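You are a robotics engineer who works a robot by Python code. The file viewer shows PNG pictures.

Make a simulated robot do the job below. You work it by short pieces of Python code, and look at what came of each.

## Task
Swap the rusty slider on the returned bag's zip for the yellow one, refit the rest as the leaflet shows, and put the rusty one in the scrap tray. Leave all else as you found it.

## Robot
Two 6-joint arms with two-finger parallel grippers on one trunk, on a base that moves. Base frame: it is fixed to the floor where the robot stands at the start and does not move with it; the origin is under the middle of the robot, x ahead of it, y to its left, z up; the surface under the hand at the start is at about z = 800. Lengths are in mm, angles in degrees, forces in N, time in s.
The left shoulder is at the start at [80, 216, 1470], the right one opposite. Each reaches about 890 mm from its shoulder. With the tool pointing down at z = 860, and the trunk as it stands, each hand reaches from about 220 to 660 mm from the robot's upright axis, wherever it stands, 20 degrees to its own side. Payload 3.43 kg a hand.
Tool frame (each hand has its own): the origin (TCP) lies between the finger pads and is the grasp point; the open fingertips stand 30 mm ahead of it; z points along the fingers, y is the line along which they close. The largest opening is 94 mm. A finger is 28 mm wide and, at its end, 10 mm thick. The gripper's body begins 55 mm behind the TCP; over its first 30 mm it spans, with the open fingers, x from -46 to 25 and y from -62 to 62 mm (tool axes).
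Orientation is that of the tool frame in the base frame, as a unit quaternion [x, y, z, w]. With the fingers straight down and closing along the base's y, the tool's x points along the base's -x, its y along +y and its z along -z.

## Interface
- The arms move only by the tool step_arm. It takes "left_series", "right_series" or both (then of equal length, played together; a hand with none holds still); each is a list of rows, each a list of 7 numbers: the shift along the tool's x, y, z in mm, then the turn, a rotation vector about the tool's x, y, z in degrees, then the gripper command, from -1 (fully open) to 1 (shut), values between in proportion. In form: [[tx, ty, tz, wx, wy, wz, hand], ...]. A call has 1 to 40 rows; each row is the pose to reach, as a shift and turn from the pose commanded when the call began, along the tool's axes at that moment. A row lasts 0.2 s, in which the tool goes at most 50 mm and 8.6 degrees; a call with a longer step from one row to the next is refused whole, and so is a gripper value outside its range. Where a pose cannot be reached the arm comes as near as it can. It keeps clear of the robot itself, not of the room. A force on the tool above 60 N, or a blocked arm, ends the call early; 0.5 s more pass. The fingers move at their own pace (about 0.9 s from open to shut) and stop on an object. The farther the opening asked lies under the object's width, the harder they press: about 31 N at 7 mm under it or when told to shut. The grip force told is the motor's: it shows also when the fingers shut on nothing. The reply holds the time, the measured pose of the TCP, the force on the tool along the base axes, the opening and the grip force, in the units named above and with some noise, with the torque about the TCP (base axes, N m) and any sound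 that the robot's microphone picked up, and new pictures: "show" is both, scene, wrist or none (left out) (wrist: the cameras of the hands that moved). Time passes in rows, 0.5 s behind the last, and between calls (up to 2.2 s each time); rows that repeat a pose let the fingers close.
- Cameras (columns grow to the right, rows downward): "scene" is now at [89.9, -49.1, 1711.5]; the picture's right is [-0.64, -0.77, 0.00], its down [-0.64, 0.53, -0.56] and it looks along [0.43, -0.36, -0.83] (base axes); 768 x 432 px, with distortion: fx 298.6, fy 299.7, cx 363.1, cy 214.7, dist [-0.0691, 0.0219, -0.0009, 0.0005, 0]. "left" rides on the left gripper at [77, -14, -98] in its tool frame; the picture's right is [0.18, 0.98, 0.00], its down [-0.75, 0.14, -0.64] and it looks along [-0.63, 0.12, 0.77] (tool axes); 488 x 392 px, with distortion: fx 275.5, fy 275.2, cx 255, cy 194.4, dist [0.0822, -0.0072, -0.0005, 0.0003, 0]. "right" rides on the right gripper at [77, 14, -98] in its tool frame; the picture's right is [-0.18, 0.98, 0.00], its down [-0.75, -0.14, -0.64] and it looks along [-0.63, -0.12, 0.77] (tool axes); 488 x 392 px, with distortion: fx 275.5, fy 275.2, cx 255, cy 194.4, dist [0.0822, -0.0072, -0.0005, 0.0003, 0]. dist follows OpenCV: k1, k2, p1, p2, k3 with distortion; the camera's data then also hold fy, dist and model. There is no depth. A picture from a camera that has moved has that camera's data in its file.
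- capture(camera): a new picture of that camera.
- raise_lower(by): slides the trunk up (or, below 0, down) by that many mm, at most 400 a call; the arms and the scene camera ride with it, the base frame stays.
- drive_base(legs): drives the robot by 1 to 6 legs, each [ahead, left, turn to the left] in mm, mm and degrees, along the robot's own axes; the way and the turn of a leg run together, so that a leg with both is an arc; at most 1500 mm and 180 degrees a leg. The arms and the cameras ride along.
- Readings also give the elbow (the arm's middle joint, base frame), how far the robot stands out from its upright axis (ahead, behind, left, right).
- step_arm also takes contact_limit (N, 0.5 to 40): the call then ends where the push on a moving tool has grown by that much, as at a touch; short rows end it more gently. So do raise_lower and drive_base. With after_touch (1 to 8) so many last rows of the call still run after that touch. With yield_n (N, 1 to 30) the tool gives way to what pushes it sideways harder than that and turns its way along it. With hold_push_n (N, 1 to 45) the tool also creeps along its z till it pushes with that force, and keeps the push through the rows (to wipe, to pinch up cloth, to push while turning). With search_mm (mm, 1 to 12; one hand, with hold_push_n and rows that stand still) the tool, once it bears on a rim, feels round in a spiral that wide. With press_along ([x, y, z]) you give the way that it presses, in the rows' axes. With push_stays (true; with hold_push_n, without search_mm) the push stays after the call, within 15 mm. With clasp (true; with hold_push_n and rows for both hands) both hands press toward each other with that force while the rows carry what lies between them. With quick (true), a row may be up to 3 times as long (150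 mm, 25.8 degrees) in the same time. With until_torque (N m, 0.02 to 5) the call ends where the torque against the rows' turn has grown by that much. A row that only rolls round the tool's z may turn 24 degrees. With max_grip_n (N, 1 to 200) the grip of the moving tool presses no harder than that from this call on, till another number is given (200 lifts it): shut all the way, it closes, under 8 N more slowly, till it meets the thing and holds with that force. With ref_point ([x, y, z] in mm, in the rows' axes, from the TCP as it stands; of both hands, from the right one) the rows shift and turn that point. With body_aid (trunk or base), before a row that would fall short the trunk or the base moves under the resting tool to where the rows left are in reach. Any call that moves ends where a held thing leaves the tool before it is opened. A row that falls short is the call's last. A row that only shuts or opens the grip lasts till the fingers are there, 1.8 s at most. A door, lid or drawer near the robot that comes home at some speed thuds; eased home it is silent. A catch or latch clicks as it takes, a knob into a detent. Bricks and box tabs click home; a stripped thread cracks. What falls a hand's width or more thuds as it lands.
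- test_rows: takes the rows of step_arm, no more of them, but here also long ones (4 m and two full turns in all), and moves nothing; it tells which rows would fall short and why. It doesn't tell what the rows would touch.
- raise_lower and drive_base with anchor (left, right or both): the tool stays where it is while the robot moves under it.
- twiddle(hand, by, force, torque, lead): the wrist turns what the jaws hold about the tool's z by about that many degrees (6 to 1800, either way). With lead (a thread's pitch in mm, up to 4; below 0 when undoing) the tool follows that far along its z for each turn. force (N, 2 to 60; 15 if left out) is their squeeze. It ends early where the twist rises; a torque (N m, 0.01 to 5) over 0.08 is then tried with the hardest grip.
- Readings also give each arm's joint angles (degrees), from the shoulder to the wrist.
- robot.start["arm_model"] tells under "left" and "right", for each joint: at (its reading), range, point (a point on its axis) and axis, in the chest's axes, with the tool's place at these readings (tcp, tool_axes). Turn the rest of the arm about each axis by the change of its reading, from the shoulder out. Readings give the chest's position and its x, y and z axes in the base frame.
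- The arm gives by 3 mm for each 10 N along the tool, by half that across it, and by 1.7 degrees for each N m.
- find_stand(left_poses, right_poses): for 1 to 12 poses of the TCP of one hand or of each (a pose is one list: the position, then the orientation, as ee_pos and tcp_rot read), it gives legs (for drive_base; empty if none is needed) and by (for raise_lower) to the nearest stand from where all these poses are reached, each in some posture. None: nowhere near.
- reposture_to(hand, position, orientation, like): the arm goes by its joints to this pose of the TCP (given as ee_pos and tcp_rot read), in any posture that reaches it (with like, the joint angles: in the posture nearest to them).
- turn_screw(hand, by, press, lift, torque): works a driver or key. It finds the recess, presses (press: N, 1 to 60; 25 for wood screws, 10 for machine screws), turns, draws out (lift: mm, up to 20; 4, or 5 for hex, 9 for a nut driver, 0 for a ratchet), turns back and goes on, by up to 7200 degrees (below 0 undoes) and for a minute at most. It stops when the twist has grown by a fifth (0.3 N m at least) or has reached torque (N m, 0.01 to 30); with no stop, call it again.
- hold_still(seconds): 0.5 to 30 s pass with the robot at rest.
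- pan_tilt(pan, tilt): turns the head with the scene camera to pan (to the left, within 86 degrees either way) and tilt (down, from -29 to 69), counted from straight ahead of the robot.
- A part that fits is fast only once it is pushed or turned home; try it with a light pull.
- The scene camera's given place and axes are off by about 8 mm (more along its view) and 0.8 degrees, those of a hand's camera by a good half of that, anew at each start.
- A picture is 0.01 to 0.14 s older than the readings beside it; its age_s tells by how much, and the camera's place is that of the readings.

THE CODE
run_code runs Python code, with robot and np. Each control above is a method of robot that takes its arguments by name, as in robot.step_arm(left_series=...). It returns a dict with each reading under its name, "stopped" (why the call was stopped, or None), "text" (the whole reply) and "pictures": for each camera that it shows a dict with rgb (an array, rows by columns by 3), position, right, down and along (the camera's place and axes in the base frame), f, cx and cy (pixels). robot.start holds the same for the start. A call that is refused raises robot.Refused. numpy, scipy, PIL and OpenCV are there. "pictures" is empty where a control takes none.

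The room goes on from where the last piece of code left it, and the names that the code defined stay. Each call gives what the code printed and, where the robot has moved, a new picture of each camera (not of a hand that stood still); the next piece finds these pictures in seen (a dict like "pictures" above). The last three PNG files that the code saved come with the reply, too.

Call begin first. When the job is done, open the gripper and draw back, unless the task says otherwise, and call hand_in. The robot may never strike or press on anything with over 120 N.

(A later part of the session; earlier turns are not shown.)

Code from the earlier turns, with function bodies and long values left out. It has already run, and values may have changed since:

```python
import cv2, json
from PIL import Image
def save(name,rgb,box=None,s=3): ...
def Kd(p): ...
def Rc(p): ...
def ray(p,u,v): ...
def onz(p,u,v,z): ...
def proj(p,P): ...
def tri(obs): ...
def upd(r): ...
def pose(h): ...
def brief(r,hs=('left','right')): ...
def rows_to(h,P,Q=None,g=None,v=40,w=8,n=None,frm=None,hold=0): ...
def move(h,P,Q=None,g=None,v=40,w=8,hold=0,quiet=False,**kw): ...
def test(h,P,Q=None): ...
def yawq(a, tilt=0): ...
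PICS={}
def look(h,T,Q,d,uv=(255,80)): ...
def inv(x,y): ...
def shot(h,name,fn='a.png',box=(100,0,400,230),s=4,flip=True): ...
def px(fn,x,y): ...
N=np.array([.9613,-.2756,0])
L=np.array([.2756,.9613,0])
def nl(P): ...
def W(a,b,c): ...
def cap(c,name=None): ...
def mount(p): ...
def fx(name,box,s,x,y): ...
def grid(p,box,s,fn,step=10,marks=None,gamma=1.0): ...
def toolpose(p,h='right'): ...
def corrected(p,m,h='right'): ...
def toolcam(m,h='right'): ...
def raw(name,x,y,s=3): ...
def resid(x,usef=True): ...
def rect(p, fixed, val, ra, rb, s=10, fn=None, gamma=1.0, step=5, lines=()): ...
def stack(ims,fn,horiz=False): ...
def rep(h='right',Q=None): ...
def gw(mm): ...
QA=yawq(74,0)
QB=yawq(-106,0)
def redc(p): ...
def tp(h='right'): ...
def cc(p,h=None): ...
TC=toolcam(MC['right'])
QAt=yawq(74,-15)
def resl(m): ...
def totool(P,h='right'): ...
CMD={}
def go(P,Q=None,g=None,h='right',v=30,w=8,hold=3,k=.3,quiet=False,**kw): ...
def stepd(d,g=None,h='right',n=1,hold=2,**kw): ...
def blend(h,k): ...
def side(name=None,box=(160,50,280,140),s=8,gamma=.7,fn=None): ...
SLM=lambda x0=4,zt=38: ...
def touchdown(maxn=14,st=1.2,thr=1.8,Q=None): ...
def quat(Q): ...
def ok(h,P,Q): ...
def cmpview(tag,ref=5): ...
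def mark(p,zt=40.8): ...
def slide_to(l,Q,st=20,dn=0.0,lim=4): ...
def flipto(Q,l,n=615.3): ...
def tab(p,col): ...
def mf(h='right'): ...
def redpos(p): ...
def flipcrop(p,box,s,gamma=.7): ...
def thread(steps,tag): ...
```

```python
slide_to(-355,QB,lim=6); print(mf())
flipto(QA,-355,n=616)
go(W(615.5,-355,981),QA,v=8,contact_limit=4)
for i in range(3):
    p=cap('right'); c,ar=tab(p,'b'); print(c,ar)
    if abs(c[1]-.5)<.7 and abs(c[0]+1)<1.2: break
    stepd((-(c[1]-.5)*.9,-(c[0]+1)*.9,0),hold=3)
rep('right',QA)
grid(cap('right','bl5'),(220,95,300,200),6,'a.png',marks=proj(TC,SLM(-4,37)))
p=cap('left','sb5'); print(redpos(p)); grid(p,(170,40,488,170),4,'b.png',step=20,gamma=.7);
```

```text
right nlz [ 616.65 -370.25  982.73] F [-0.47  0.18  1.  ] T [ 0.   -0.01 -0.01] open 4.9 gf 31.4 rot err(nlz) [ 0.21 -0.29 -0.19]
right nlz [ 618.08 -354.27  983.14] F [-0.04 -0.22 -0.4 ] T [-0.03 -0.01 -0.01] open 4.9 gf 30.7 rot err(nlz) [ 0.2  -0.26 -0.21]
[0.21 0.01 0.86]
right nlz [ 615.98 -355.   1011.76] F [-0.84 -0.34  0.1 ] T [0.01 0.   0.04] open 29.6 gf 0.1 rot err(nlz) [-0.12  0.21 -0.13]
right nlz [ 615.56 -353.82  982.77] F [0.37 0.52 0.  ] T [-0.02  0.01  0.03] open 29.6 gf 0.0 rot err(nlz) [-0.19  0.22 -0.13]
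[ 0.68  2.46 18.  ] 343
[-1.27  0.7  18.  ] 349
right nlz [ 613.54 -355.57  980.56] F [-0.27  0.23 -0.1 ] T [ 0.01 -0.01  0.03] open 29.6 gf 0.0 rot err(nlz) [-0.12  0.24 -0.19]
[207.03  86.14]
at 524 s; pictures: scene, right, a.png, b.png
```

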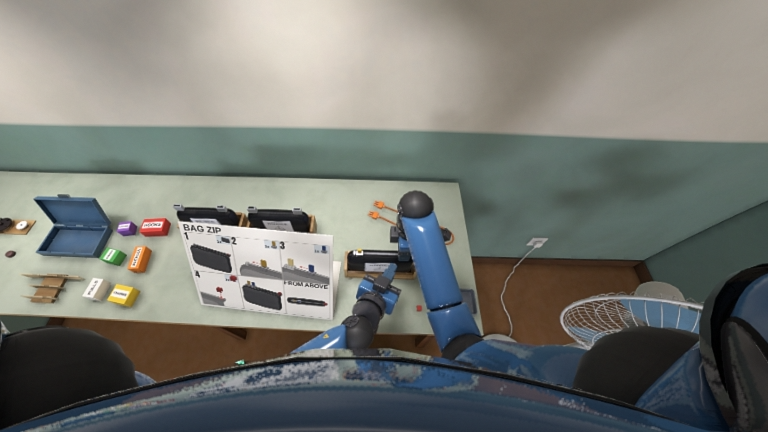

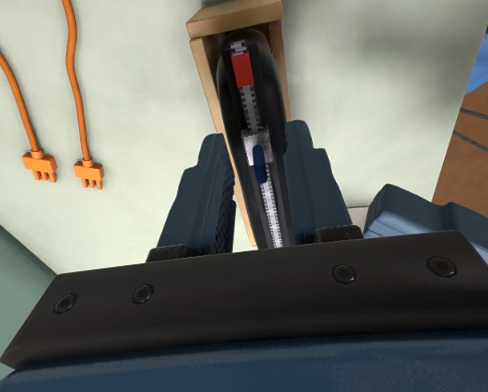

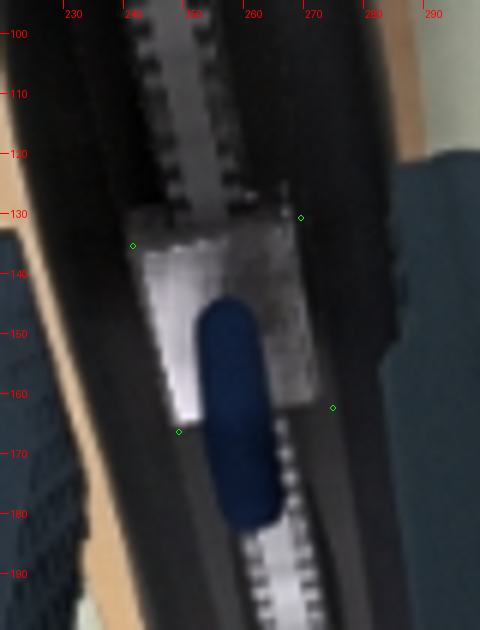

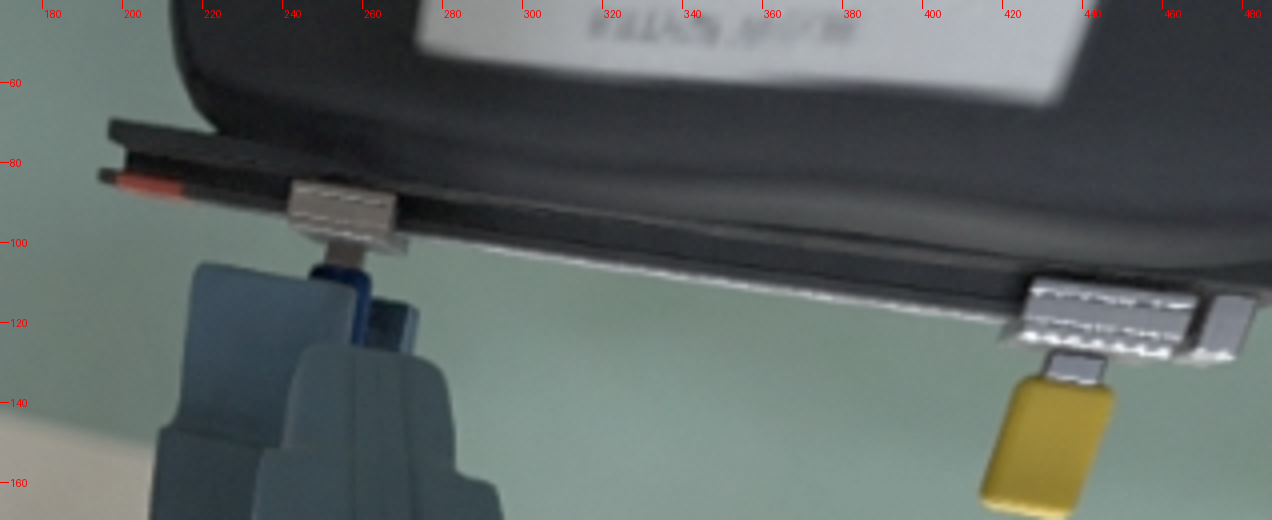

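```python
stepd((0,0,0),g=gw(14)); stepd((0,0,0),g=1,hold=3); stepd((1,0,0),hold=3); rep('right',QA); print(mf())
while CMD['right'][0]@L<-260:
    d=min(16,-259.9-CMD['right'][0]@L)
    r=stepd((0,d,0),n=4,hold=4,contact_limit=7); t,_=tp(); f=mf(); print(nl(t),f,redpos(cap('left')),r['stopped'])
    if r['stopped']: break
    if f[2]>2: stepd((0,0,.4))
    if f[2]<-.7: stepd((0,0,-.4))
p=cap('left','sb6'); grid(p,(360,90,488,170),8,'a.png',step=10,gamma=.7);
```

```text
right nlz [ 613.73 -356.17  981.11] F [-0.04 -0.22 -0.2 ] T [ 0.01 -0.02  0.02] open 4.9 gf 31.0 rot err(nlz) [-0.17 -0.17  0.12]
[-0.38 -0.07 -0.11]
[ 614.44 -341.01  981.08] [ 0.07 -0.17  0.16] [206.31  85.96] None
[ 614.8  -325.87  981.03] [ 0.05 -0.13  0.08] [207.14  86.31] None
[ 614.49 -309.11  981.1 ] [ 0.04 -0.17  1.06] [207.13  86.26] None
[ 613.84 -292.25  981.99] [-0.34  0.38  0.51] [206.98  86.31] None
[ 614.36 -276.91  981.02] [-0.25 -1.25  3.13] [207.88  86.63] None
[ 614.5  -259.43  981.3 ] [-0.35 -1.05  2.81] [208.15  86.74] None
[ 614.67 -259.31  981.69] [ 0.17 -0.04  0.01] [207.77  86.86] None
at 542 s; pictures: scene, right, a.png
```

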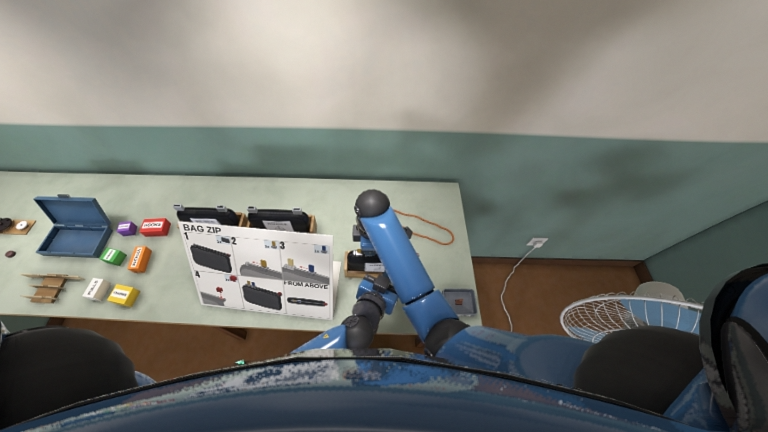

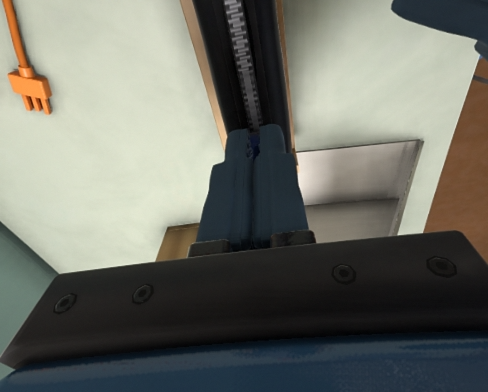

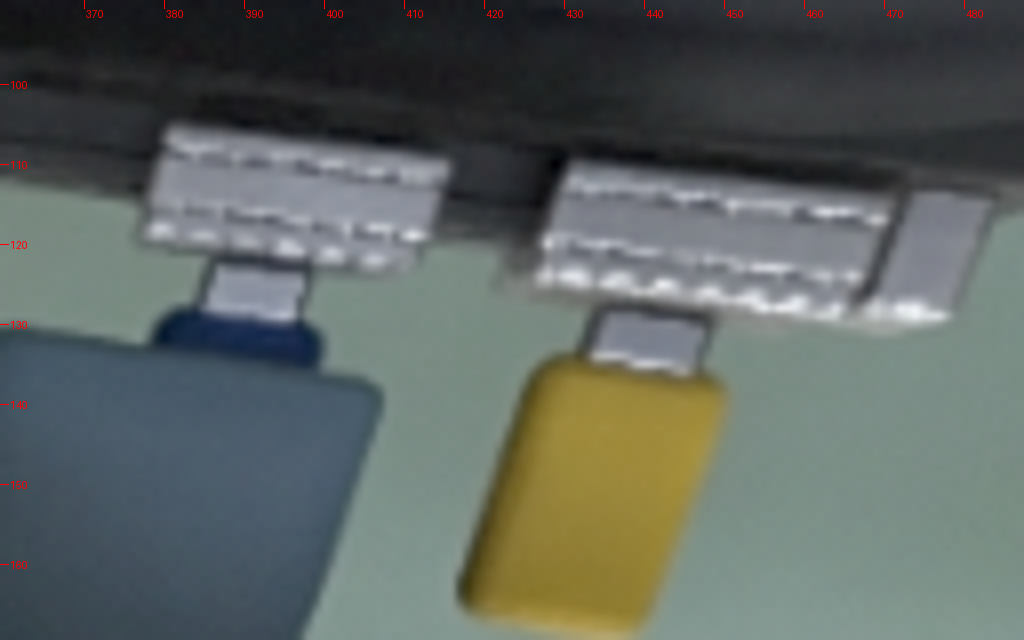

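```python
ims=[]
for d in (5,1.5,1.2,1,1):
    r=stepd((0,d,0),n=2,hold=4,contact_limit=6); p=cap('left'); rp=redpos(p); print(nl(tp()[0]),mf(),rp)
    ims.append(grid(p,(405,100,488,145),6,None,step=10,gamma=.7))
    if r['stopped'] or mf()[1]<-1.7 or rp[1]>88: break
stack(ims,'a.png')
```

```text
[ 614.31 -254.59  981.25] [ 0.21 -0.22  0.57] [207.98  86.94]
[ 615.06 -254.01  981.24] [ 0.11 -0.33  0.22] [208.04  87.03]
[ 614.28 -252.58  980.9 ] [-0.2   0.17  0.31] [208.01  86.99]
[ 614.77 -252.21  982.28] [-0.36 -1.52  0.14] [208.72  88.37]
at 548 s; pictures: scene, right, a.png
```

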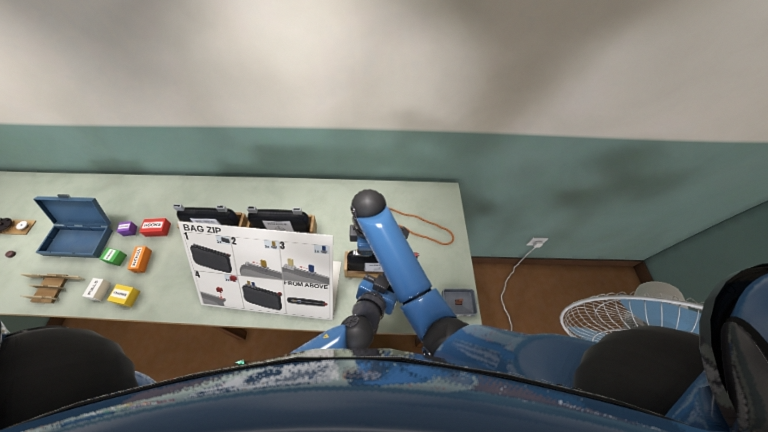

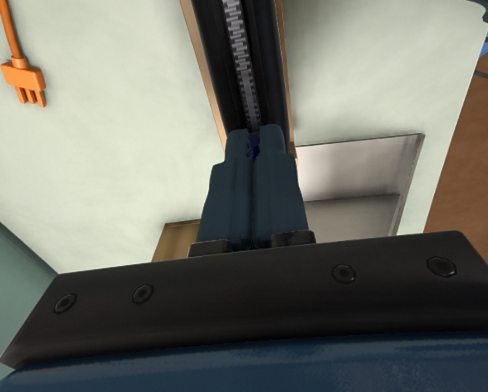

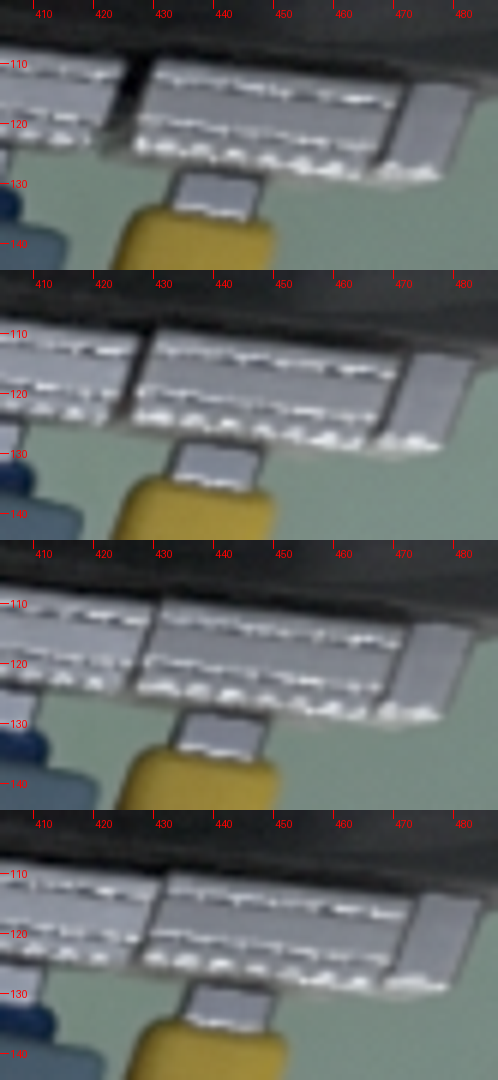

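```python
r=stepd((0,-1,0),hold=4); print(mf(),redpos(cap('left')))
stepd((0,0,0),g=gw(9),hold=2); stepd((0,0,0),g=gw(30),hold=3)
go(W(615,-256,1015),QA,v=10)
cap('right','bl6'); go(W(615,-400,1020),QA,quiet=True); cap('right','bl7')
p=cap('left','sb7'); print(redpos(p)); grid(p,(170,40,488,170),4,'a.png',step=20,gamma=.7)
stack([rect(cc(PICS[k]),'z',941.5,(-200,-420),(635,595),s=6,step=10,lines=[('h',615)]) for k in ('bl6','bl7')],'b.png')
```

```text
[ 0.17 -0.55 -0.64] [208.45  88.28]
right nlz [ 615.39 -256.24 1014.49] F [0.44 0.65 0.2 ] T [0.01 0.01 0.03] open 30.0 gf 0.0 rot err(nlz) [-0.18 -0.15  0.14]
[207.83  87.07]
at 556 s; pictures: scene, right, a.png, b.png
```

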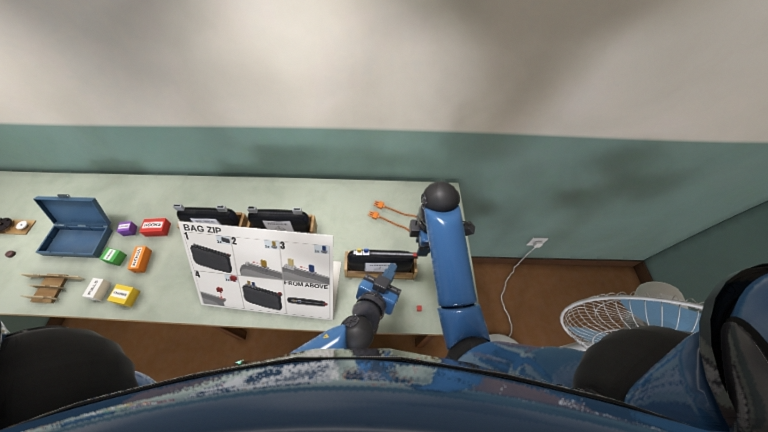

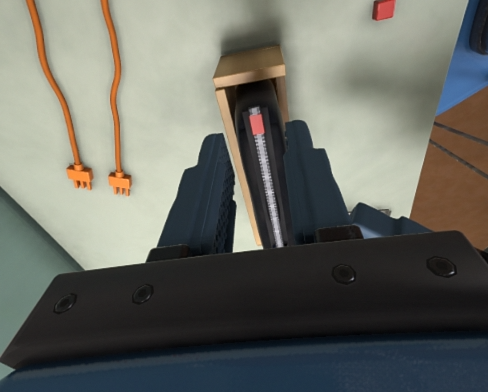

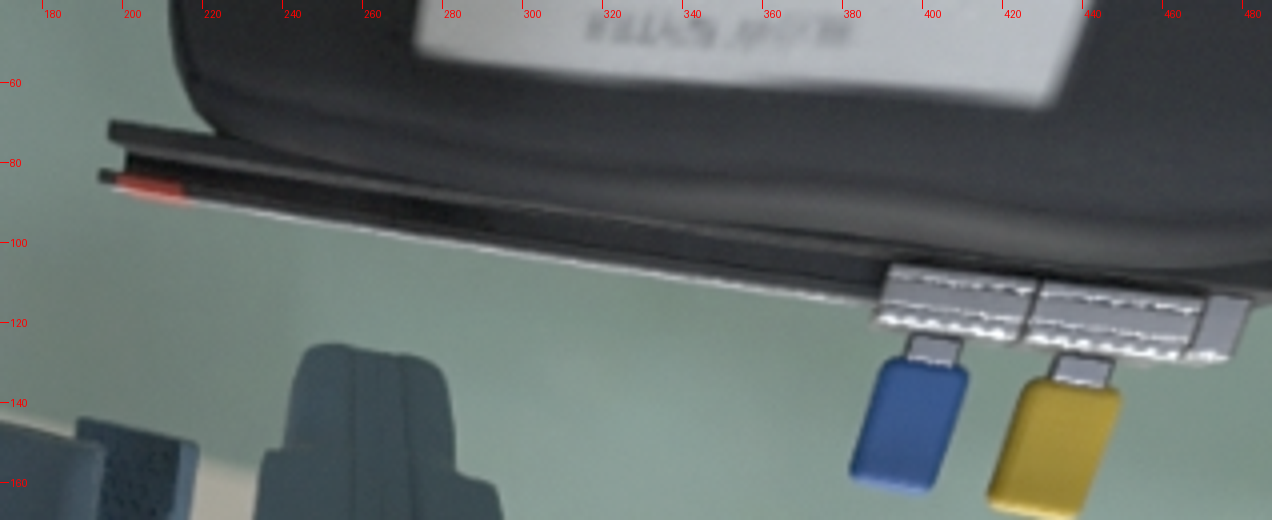

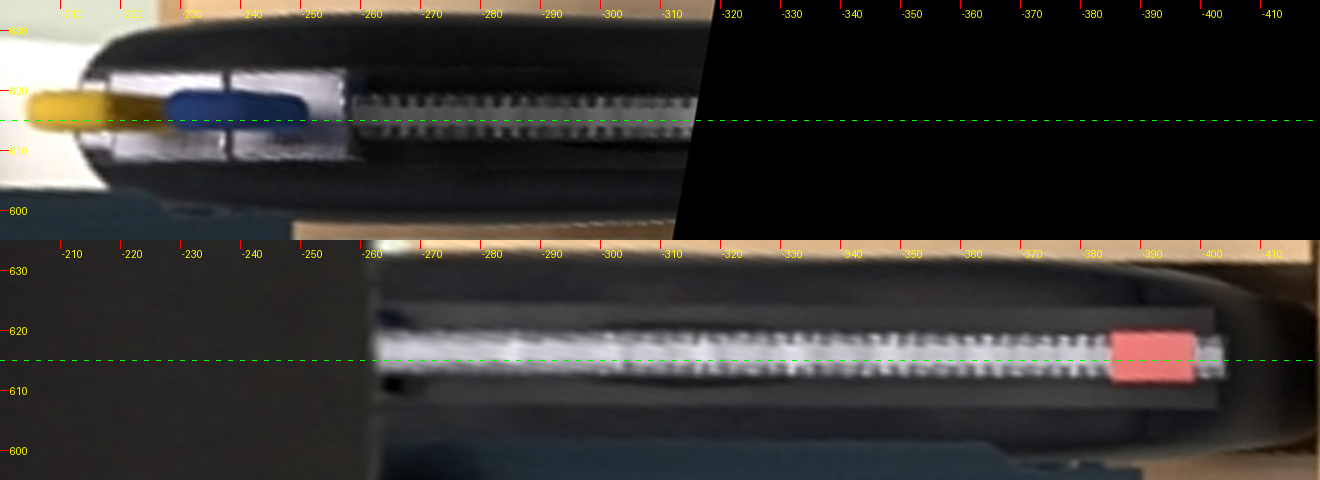

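```python
go(W(520,-490,1020),QAt,g=gw(36),quiet=True)
for P_,Q_,g_ in [(W(510,-295,1025),yawq(-50,-45),1),(W(500,-298,1030),yawq(-60,-8),gw(70)),(W(540,-300,1030),QB,gw(70)),(W(617,-295,1010),QB,gw(70))]:
    if not ok('left',P_,Q_): break
    go(P_,Q_,h='left',v=20,g=g_)
else:
    go(W(617,-295,928),QB,h='left',v=10,contact_limit=4)
p=cap('left','lh5'); stack([grid(PICS['lh3'],(200,0,340,240),4,None,gamma=.7),grid(p,(200,0,340,240),4,None,gamma=.7)],'a.png',True)
```

```text
left nlz [ 511.19 -295.08 1025.32] F [ 0.3  -0.33  0.5 ] T [-0.01 -0.02  0.03] open 0.0 gf 0.9 rot err(nlz) [-0.1  -0.24 -0.21]
left nlz [ 499.87 -297.34 1030.61] F [ 0.18 -0.26 -0.2 ] T [-0.03  0.02 -0.01] open 70.0 gf 0.0 rot err(nlz) [ 0.14  0.07 -0.01]
left nlz [ 539.91 -300.44 1029.74] F [ 0.43  0.33 -0.1 ] T [-0.01 -0.04 -0.01] open 70.0 gf 0.0 rot err(nlz) [-0.13  0.15 -0.08]
left nlz [ 614.55 -296.12 1008.65] F [-0.32  0.01  0.  ] T [-0.01 -0.   -0.02] open 70.0 gf 0.1 rot err(nlz) [-0.1   0.11  0.01]
left nlz [ 618.84 -294.49  927.43] F [0.71 0.41 0.6 ] T [ 0.01 -0.01  0.02] open 70.0 gf 0.1 rot err(nlz) [-0.03  0.07  0.02]
at 568 s; pictures: scene, right, left, a.png
```

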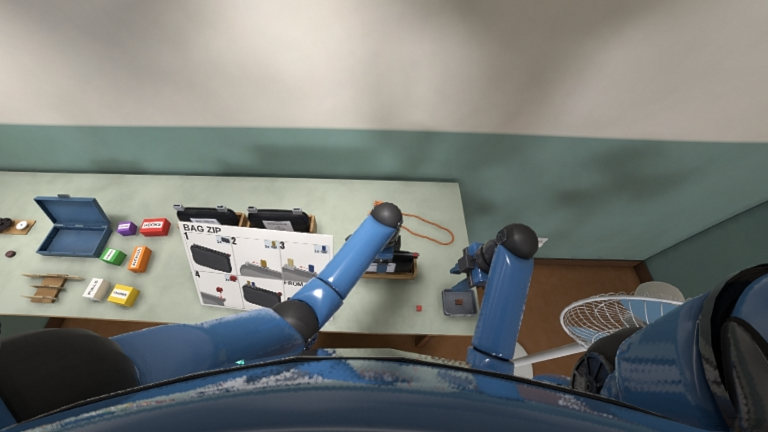

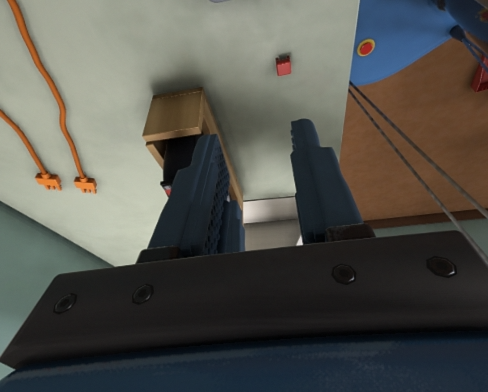

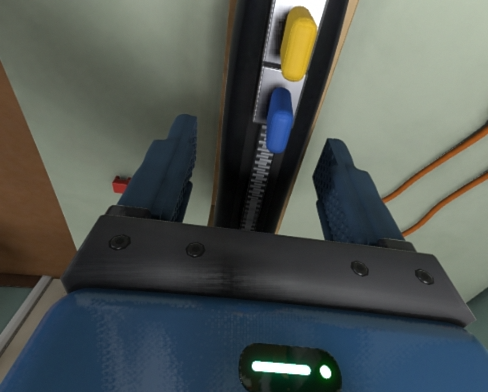

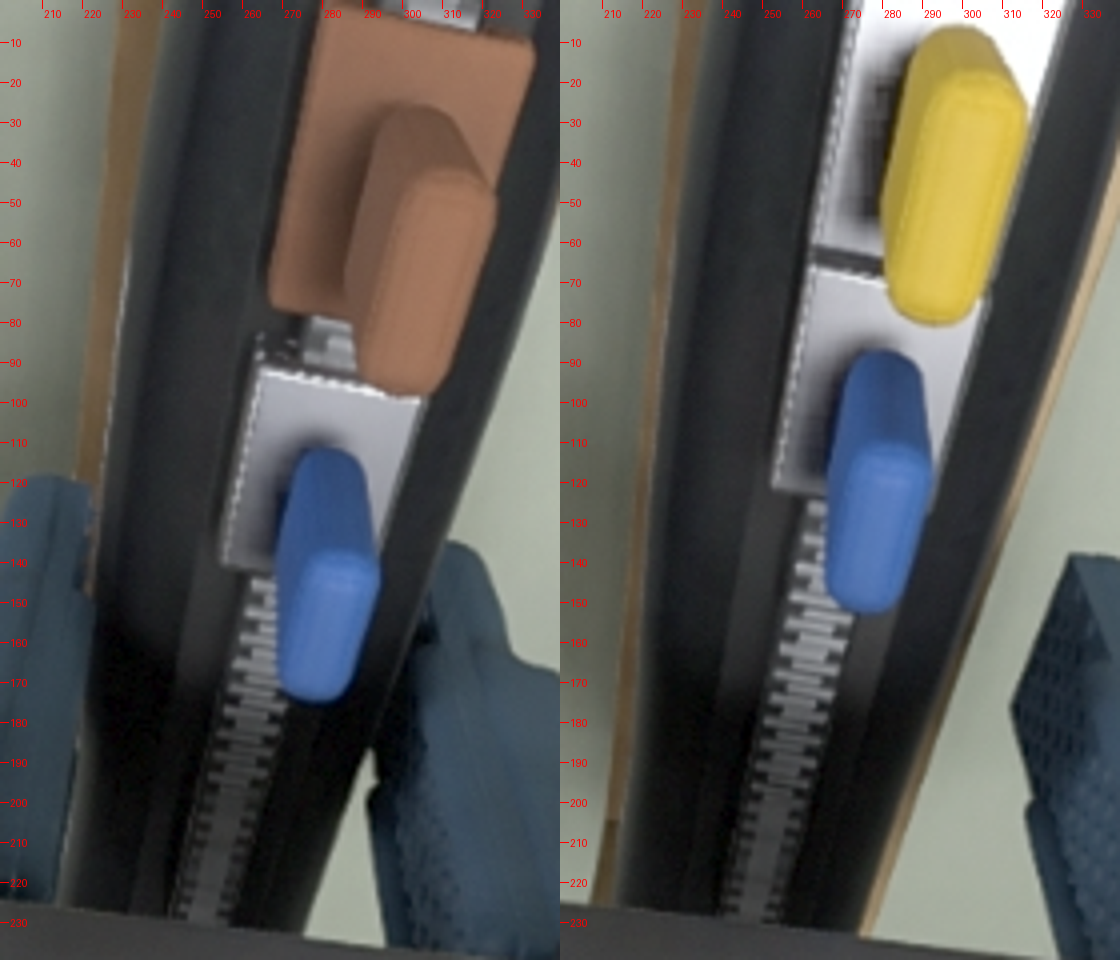

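```python
stepd((-1.4,0,0),h='left'); stepd((0,0,0),h='left',g=gw(48),hold=3)
stepd((0,0,0),h='left',g=1,hold=6,max_grip_n=200); rep('left',QB); print(mf('left'))
go(W(495.5,-430,940),QAt,quiet=True)
go(W(495.5,-425,870),QAt,v=15)
p=cap('right','rd1'); a=rect(cc(p),'z',814,(-400,-440),(515,475),s=12,step=5)
stack([a,rect(cc(PICS['red_rest']),'z',814,(-400,-440),(515,475),s=12,step=5)],'a.png',True)
```

```text
left nlz [ 616.56 -294.84  927.2 ] F [1.59 0.25 1.4 ] T [ 0.   -0.11 -0.02] open 43.0 gf 30.8 rot err(nlz) [-0.01 -0.15  0.06]
[ 0.9   0.1  -0.14]
right nlz [ 494.4  -426.3   870.56] F [0.  0.  0.7] T [ 0.01 -0.03 -0.02] open 35.8 gf 0.0 rot err(nlz) [ 0.18 -0.06 -0.32]
at 576 s; pictures: scene, right, left, a.png
```

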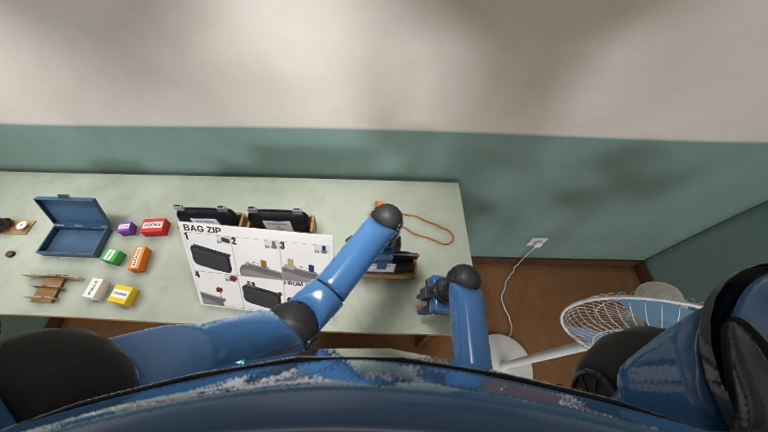

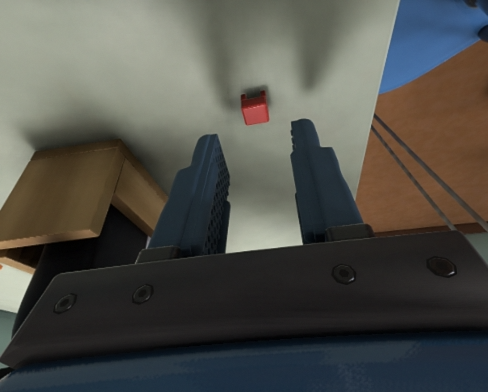

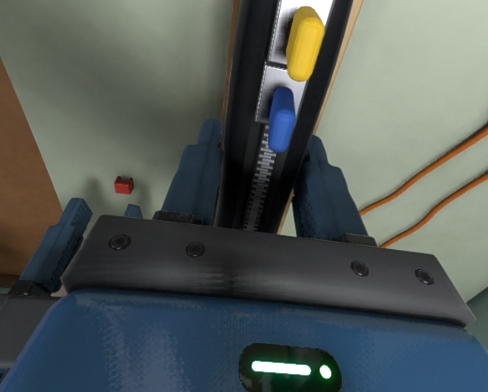

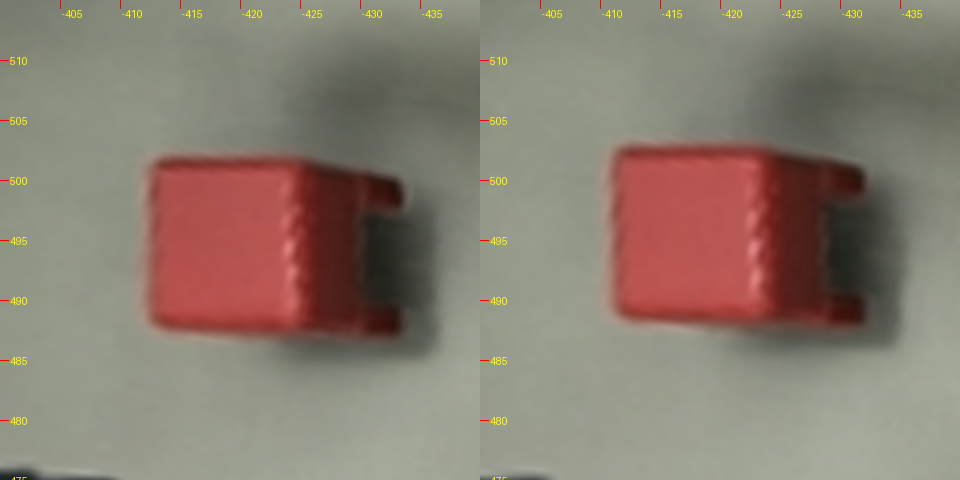

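```python
def redblob(p):
    a=p['rgb'][110:200,230:285].astype(float); s=a.sum(2)+10; f=((a[...,0]-np.maximum(a[...,1],a[...,2]))/s>.2)
    n_,lab,st,cen=cv2.connectedComponentsWithStats(f.astype(np.uint8)); k=1+np.argmax(st[1:,4]); return cen[k]+[230,110],st[k,4]
go(W(495.2,-425.5,842),QAt,v=8,contact_limit=4)
go(W(495.2,-425.5,834.3),QAt,v=3,contact_limit=3)
p=cap('right','rd2'); print(redblob(p),redblob(PICS['red_rel']),mf())
stack([grid(q,(225,110,290,190),9,None) for q in (PICS['red_rel'],p)],'a.png',True)
```

```text
right nlz [ 496.2  -425.06  842.25] F [ 0.06 -0.19  0.7 ] T [-0.01 -0.   -0.02] open 35.8 gf 0.1 rot err(nlz) [ 0.24 -0.04 -0.27]
right nlz [ 495.1  -425.35  833.94] F [0.51 0.04 0.9 ] T [ 0.05  0.03 -0.04] open 35.8 gf 0.0 rot err(nlz) [ 0.21 -0.04  0.25]
(array([256.75, 154.4 ]), np.int32(750)) (array([257.14, 155.33]), np.int32(765)) [-0.02 -0.19  0.07]
at 580 s; pictures: scene, right, a.png
```

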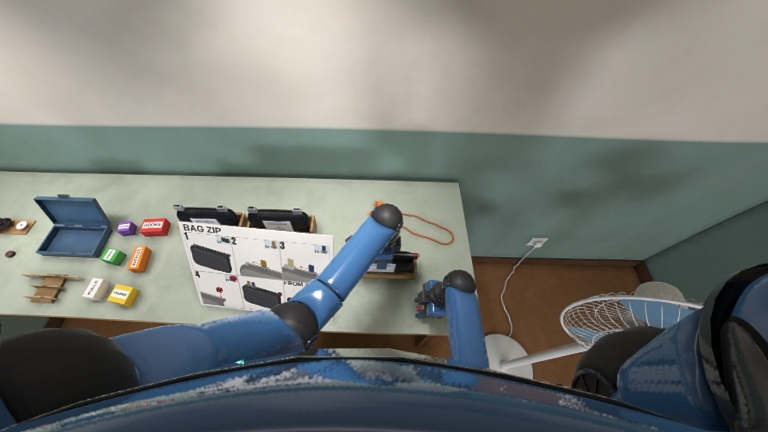

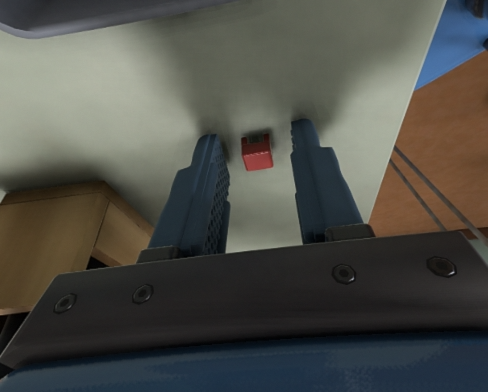

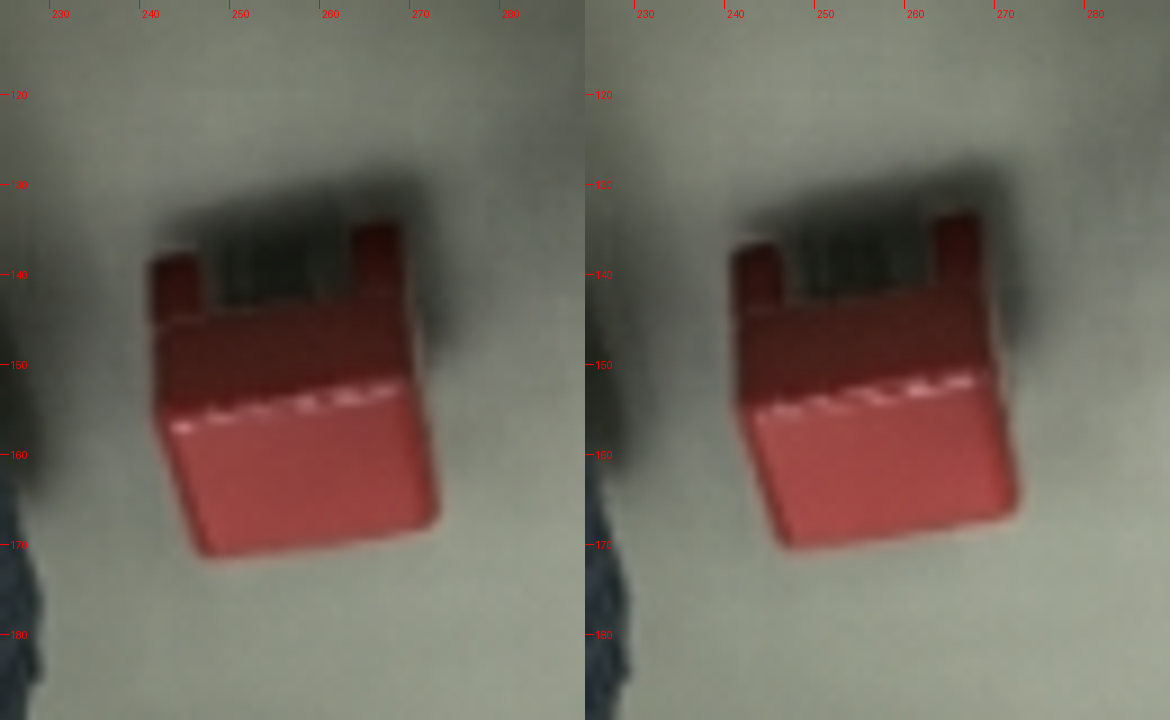

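```python
stepd((0,0,0),g=gw(22)); stepd((0,0,0),g=1,hold=3); rep('right',QAt)
go(W(495,-428,900),QAt,v=15,quiet=True); go(W(500,-440,1005),QAt,quiet=True)
if ok('right',W(616.3,-399,1000),QAt):
    go(W(616.3,-430,1005),QAt,v=20,quiet=True); go(W(616.3,-399,995),QAt,v=8,contact_limit=4)
p=cap('right','rd3')
stack([grid(q,(225,85,290,185),8,None,gamma=.7) for q in (PICS['tip1'],p)],'a.png',True)
stack([rect(cc(q),'z',941.5,(-370,-420),(635,600),s=12,step=5,gamma=.7,lines=[('h',616.5),('v',-395)]) for q in (PICS['tip1'],p)],'b.png',True)
```

```text
right nlz [ 495.02 -425.71  833.05] F [ 0.03 -0.1  -0.1 ] T [-0.02 -0.03 -0.04] open 13.8 gf 31.1 rot err(nlz) [0.2  0.   0.29]
right nlz [ 616.56 -399.89  994.68] F [-0.56  0.15  0.  ] T [ 0.    0.02 -0.05] open 13.8 gf 30.9 rot err(nlz) [ 0.06 -0.03 -0.06]
at 589 s; pictures: scene, right, a.png, b.png
```

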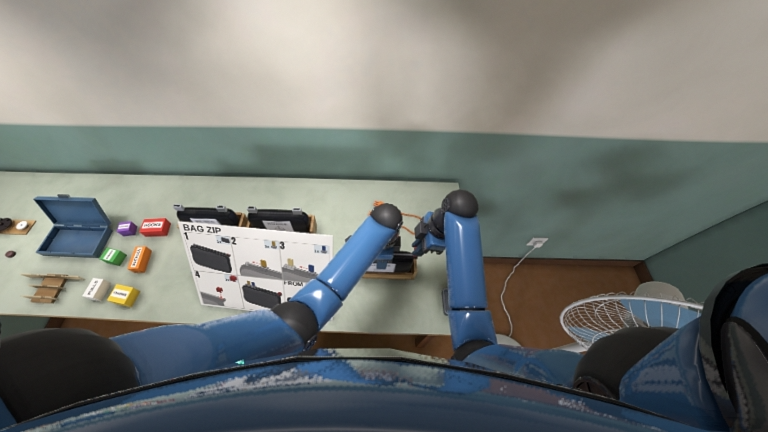

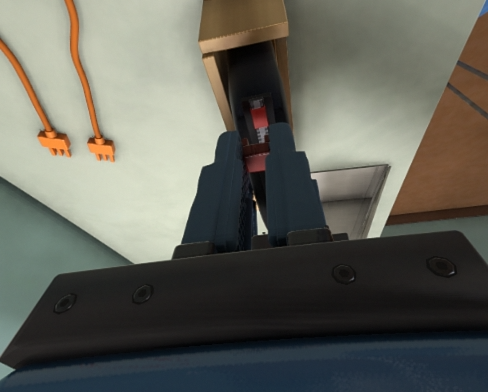

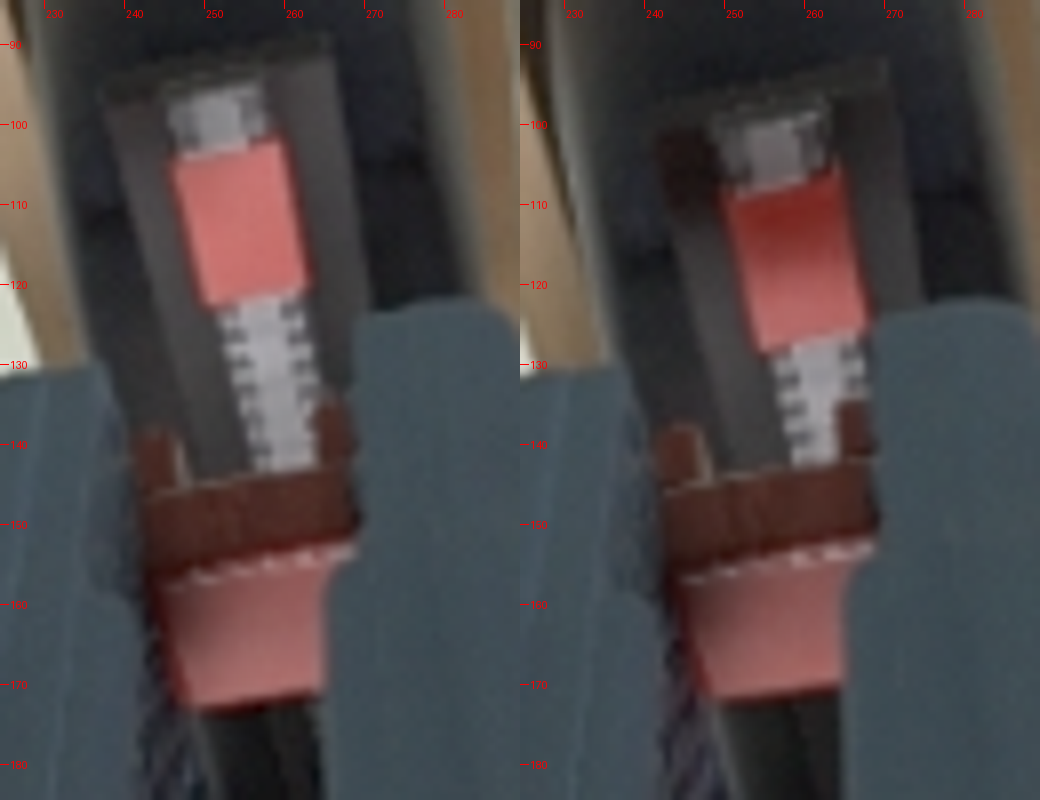

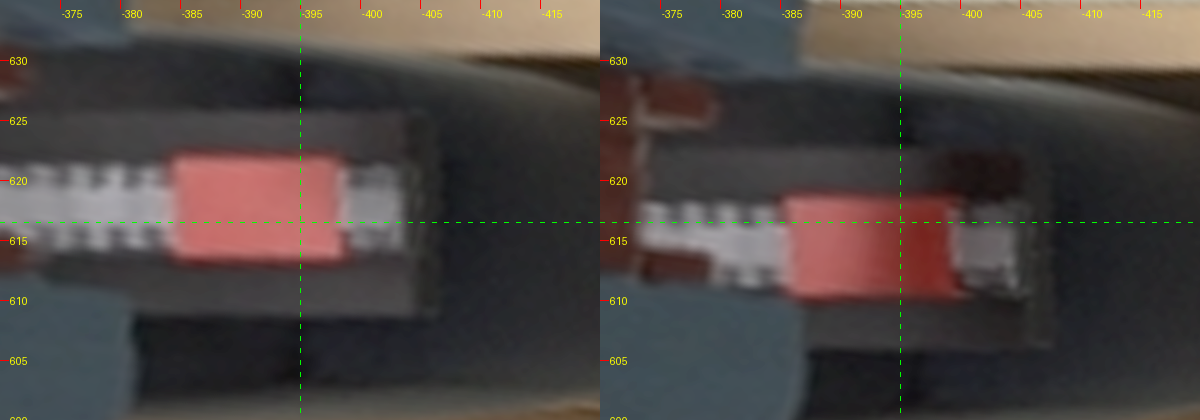

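```python
stepd((-2.0,.6,-7),n=3,hold=3); rep('right',QAt); p1=cap('right','rd4')
stepd((0,0,-11),n=4,hold=3,contact_limit=3); rep('right',QAt); p=cap('right','rd5')
stack([grid(q,(232,105,282,165),9,None,gamma=.55) for q in (PICS['red_grip2'],p1,p)],'a.png',True)
stack([rect(cc(q),'z',941.5,(-375,-415),(630,600),s=12,step=5,gamma=.55,lines=[('h',tp()[0]@N),('v',-392.5)]) for q in (p1,p)],'b.png',True)
```

```text
right nlz [ 615.13 -397.25  988.2 ] F [0.88 0.56 0.3 ] T [-0.01 -0.01  0.02] open 13.8 gf 31.3 rot err(nlz) [ 0.01 -0.09 -0.03]
right nlz [ 614.85 -396.68  978.05] F [ 0.1   0.03 -0.1 ] T [-0.03  0.   -0.03] open 13.8 gf 30.9 rot err(nlz) [ 0.04 -0.06 -0.  ]
at 592 s; pictures: scene, right, a.png, b.png
```

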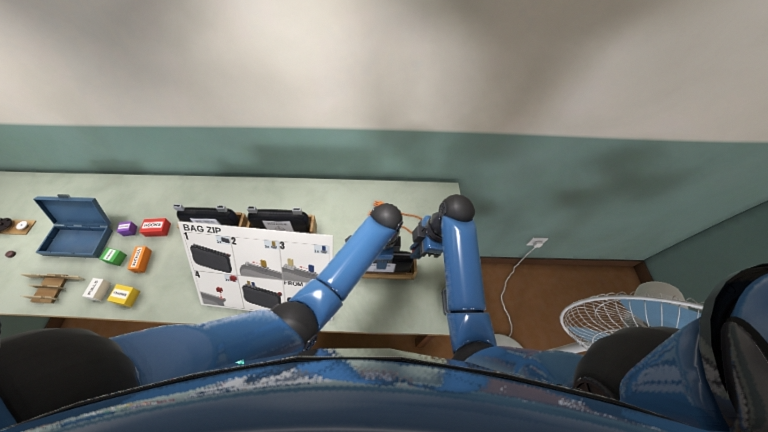

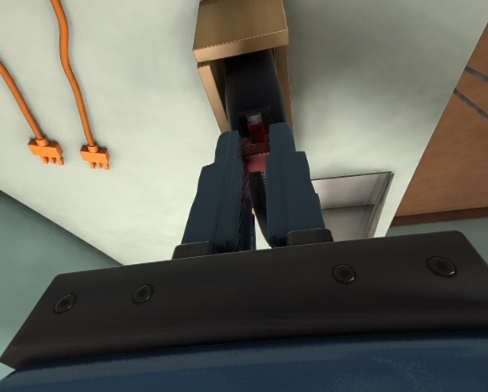

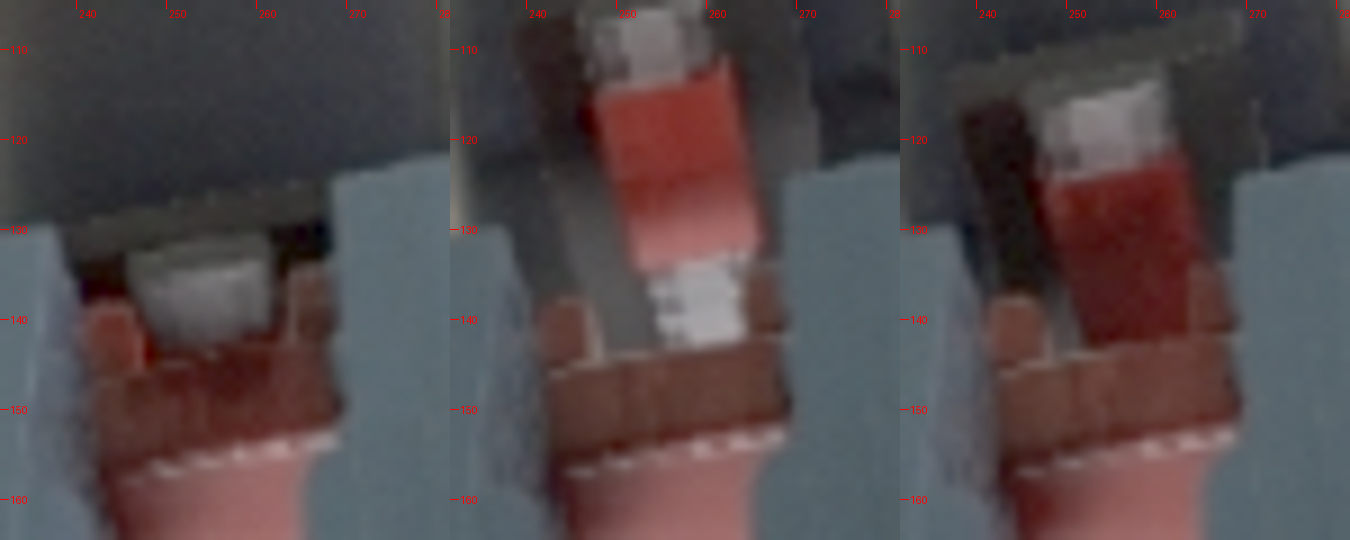

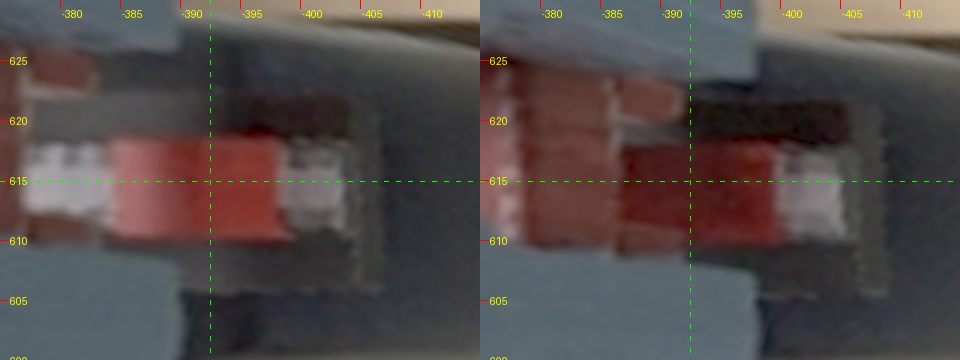

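```python
def tiptool(u,v,dz):
    o,d=ray(TC,u,v); Rw=QAt.as_matrix(); o=Rw@o; d=Rw@d
    return nl(o+d*(-(967.3-941.0+dz)-o[2])/d[2])
print('seated',tiptool(253.7,134.3,0))
for dz in (9.5,10.5,11.5): print(dz,tiptool(254.2,114.8,dz), 'mark edge',tiptool(255.4,123,dz))
print('rd4 mark edge',tiptool(255,113.3,21),tiptool(258.7,133.7,21))
```

```text
seated [ -0.39  -5.54 -26.3 ]
9.5 [ -1.65  -9.14 -35.8 ] mark edge [ -1.31  -4.12 -35.8 ]
10.5 [ -1.53  -8.35 -36.8 ] mark edge [ -1.19  -3.28 -36.8 ]
11.5 [ -1.42  -7.56 -37.8 ] mark edge [ -1.08  -2.45 -37.8 ]
rd4 mark edge [ -0.94  -0.96 -47.3 ] [ -0.42  13.46 -47.3 ]
at 592 s; pictures: none, as the robot has not moved
```

```python
stepd((-1.0,-2.0,-2.5),n=3,hold=4,contact_limit=3); rep('right',QAt); p=cap('right','rd6'); print(mf())
stack([grid(q,(232,105,282,165),10,None,gamma=.55) for q in (PICS['red_grip2'],p)],'a.png',True)
```

```text
right nlz [ 613.65 -399.88  974.49] F [-0.22  0.04  1.4 ] T [ 0.03  0.01 -0.03] open 13.8 gf 31.2 rot err(nlz) [ 0.04  0.   -0.03]
[-0.08 -0.04 -0.3 ]
at 594 s; pictures: scene, right, a.png
```

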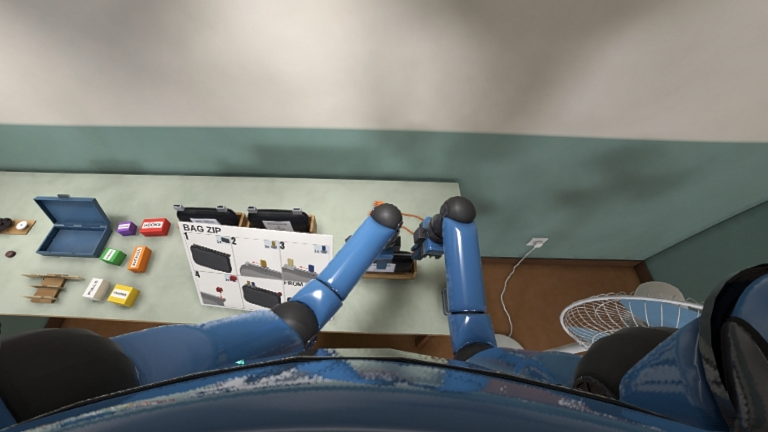

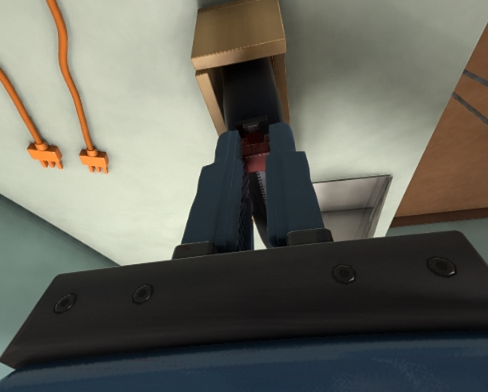

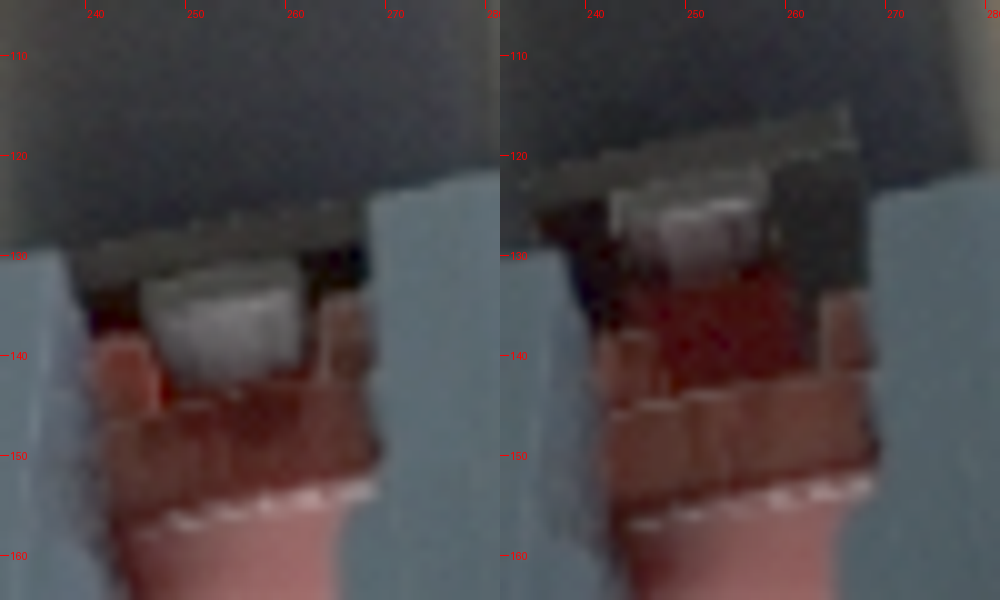

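```python
t=tiptool(250.7,125.3,7.3); print(t)
stepd(((t[0]+.4)*.8,0,0),hold=4); rep('right',QAt); p=cap('right','rd7'); print(mf())
stack([grid(q,(232,105,282,165),10,None,gamma=.55) for q in (PICS['red_grip2'],p)],'a.png',True)
```

```text
[  0.97  -5.04 -33.6 ]
right nlz [ 614.51 -400.71  973.65] F [0.87 0.25 0.4 ] T [0.01 0.02 0.  ] open 13.8 gf 31.1 rot err(nlz) [ 0.02 -0.02 -0.02]
[ 0.21  0.09 -0.17]
at 595 s; pictures: scene, a.png
```

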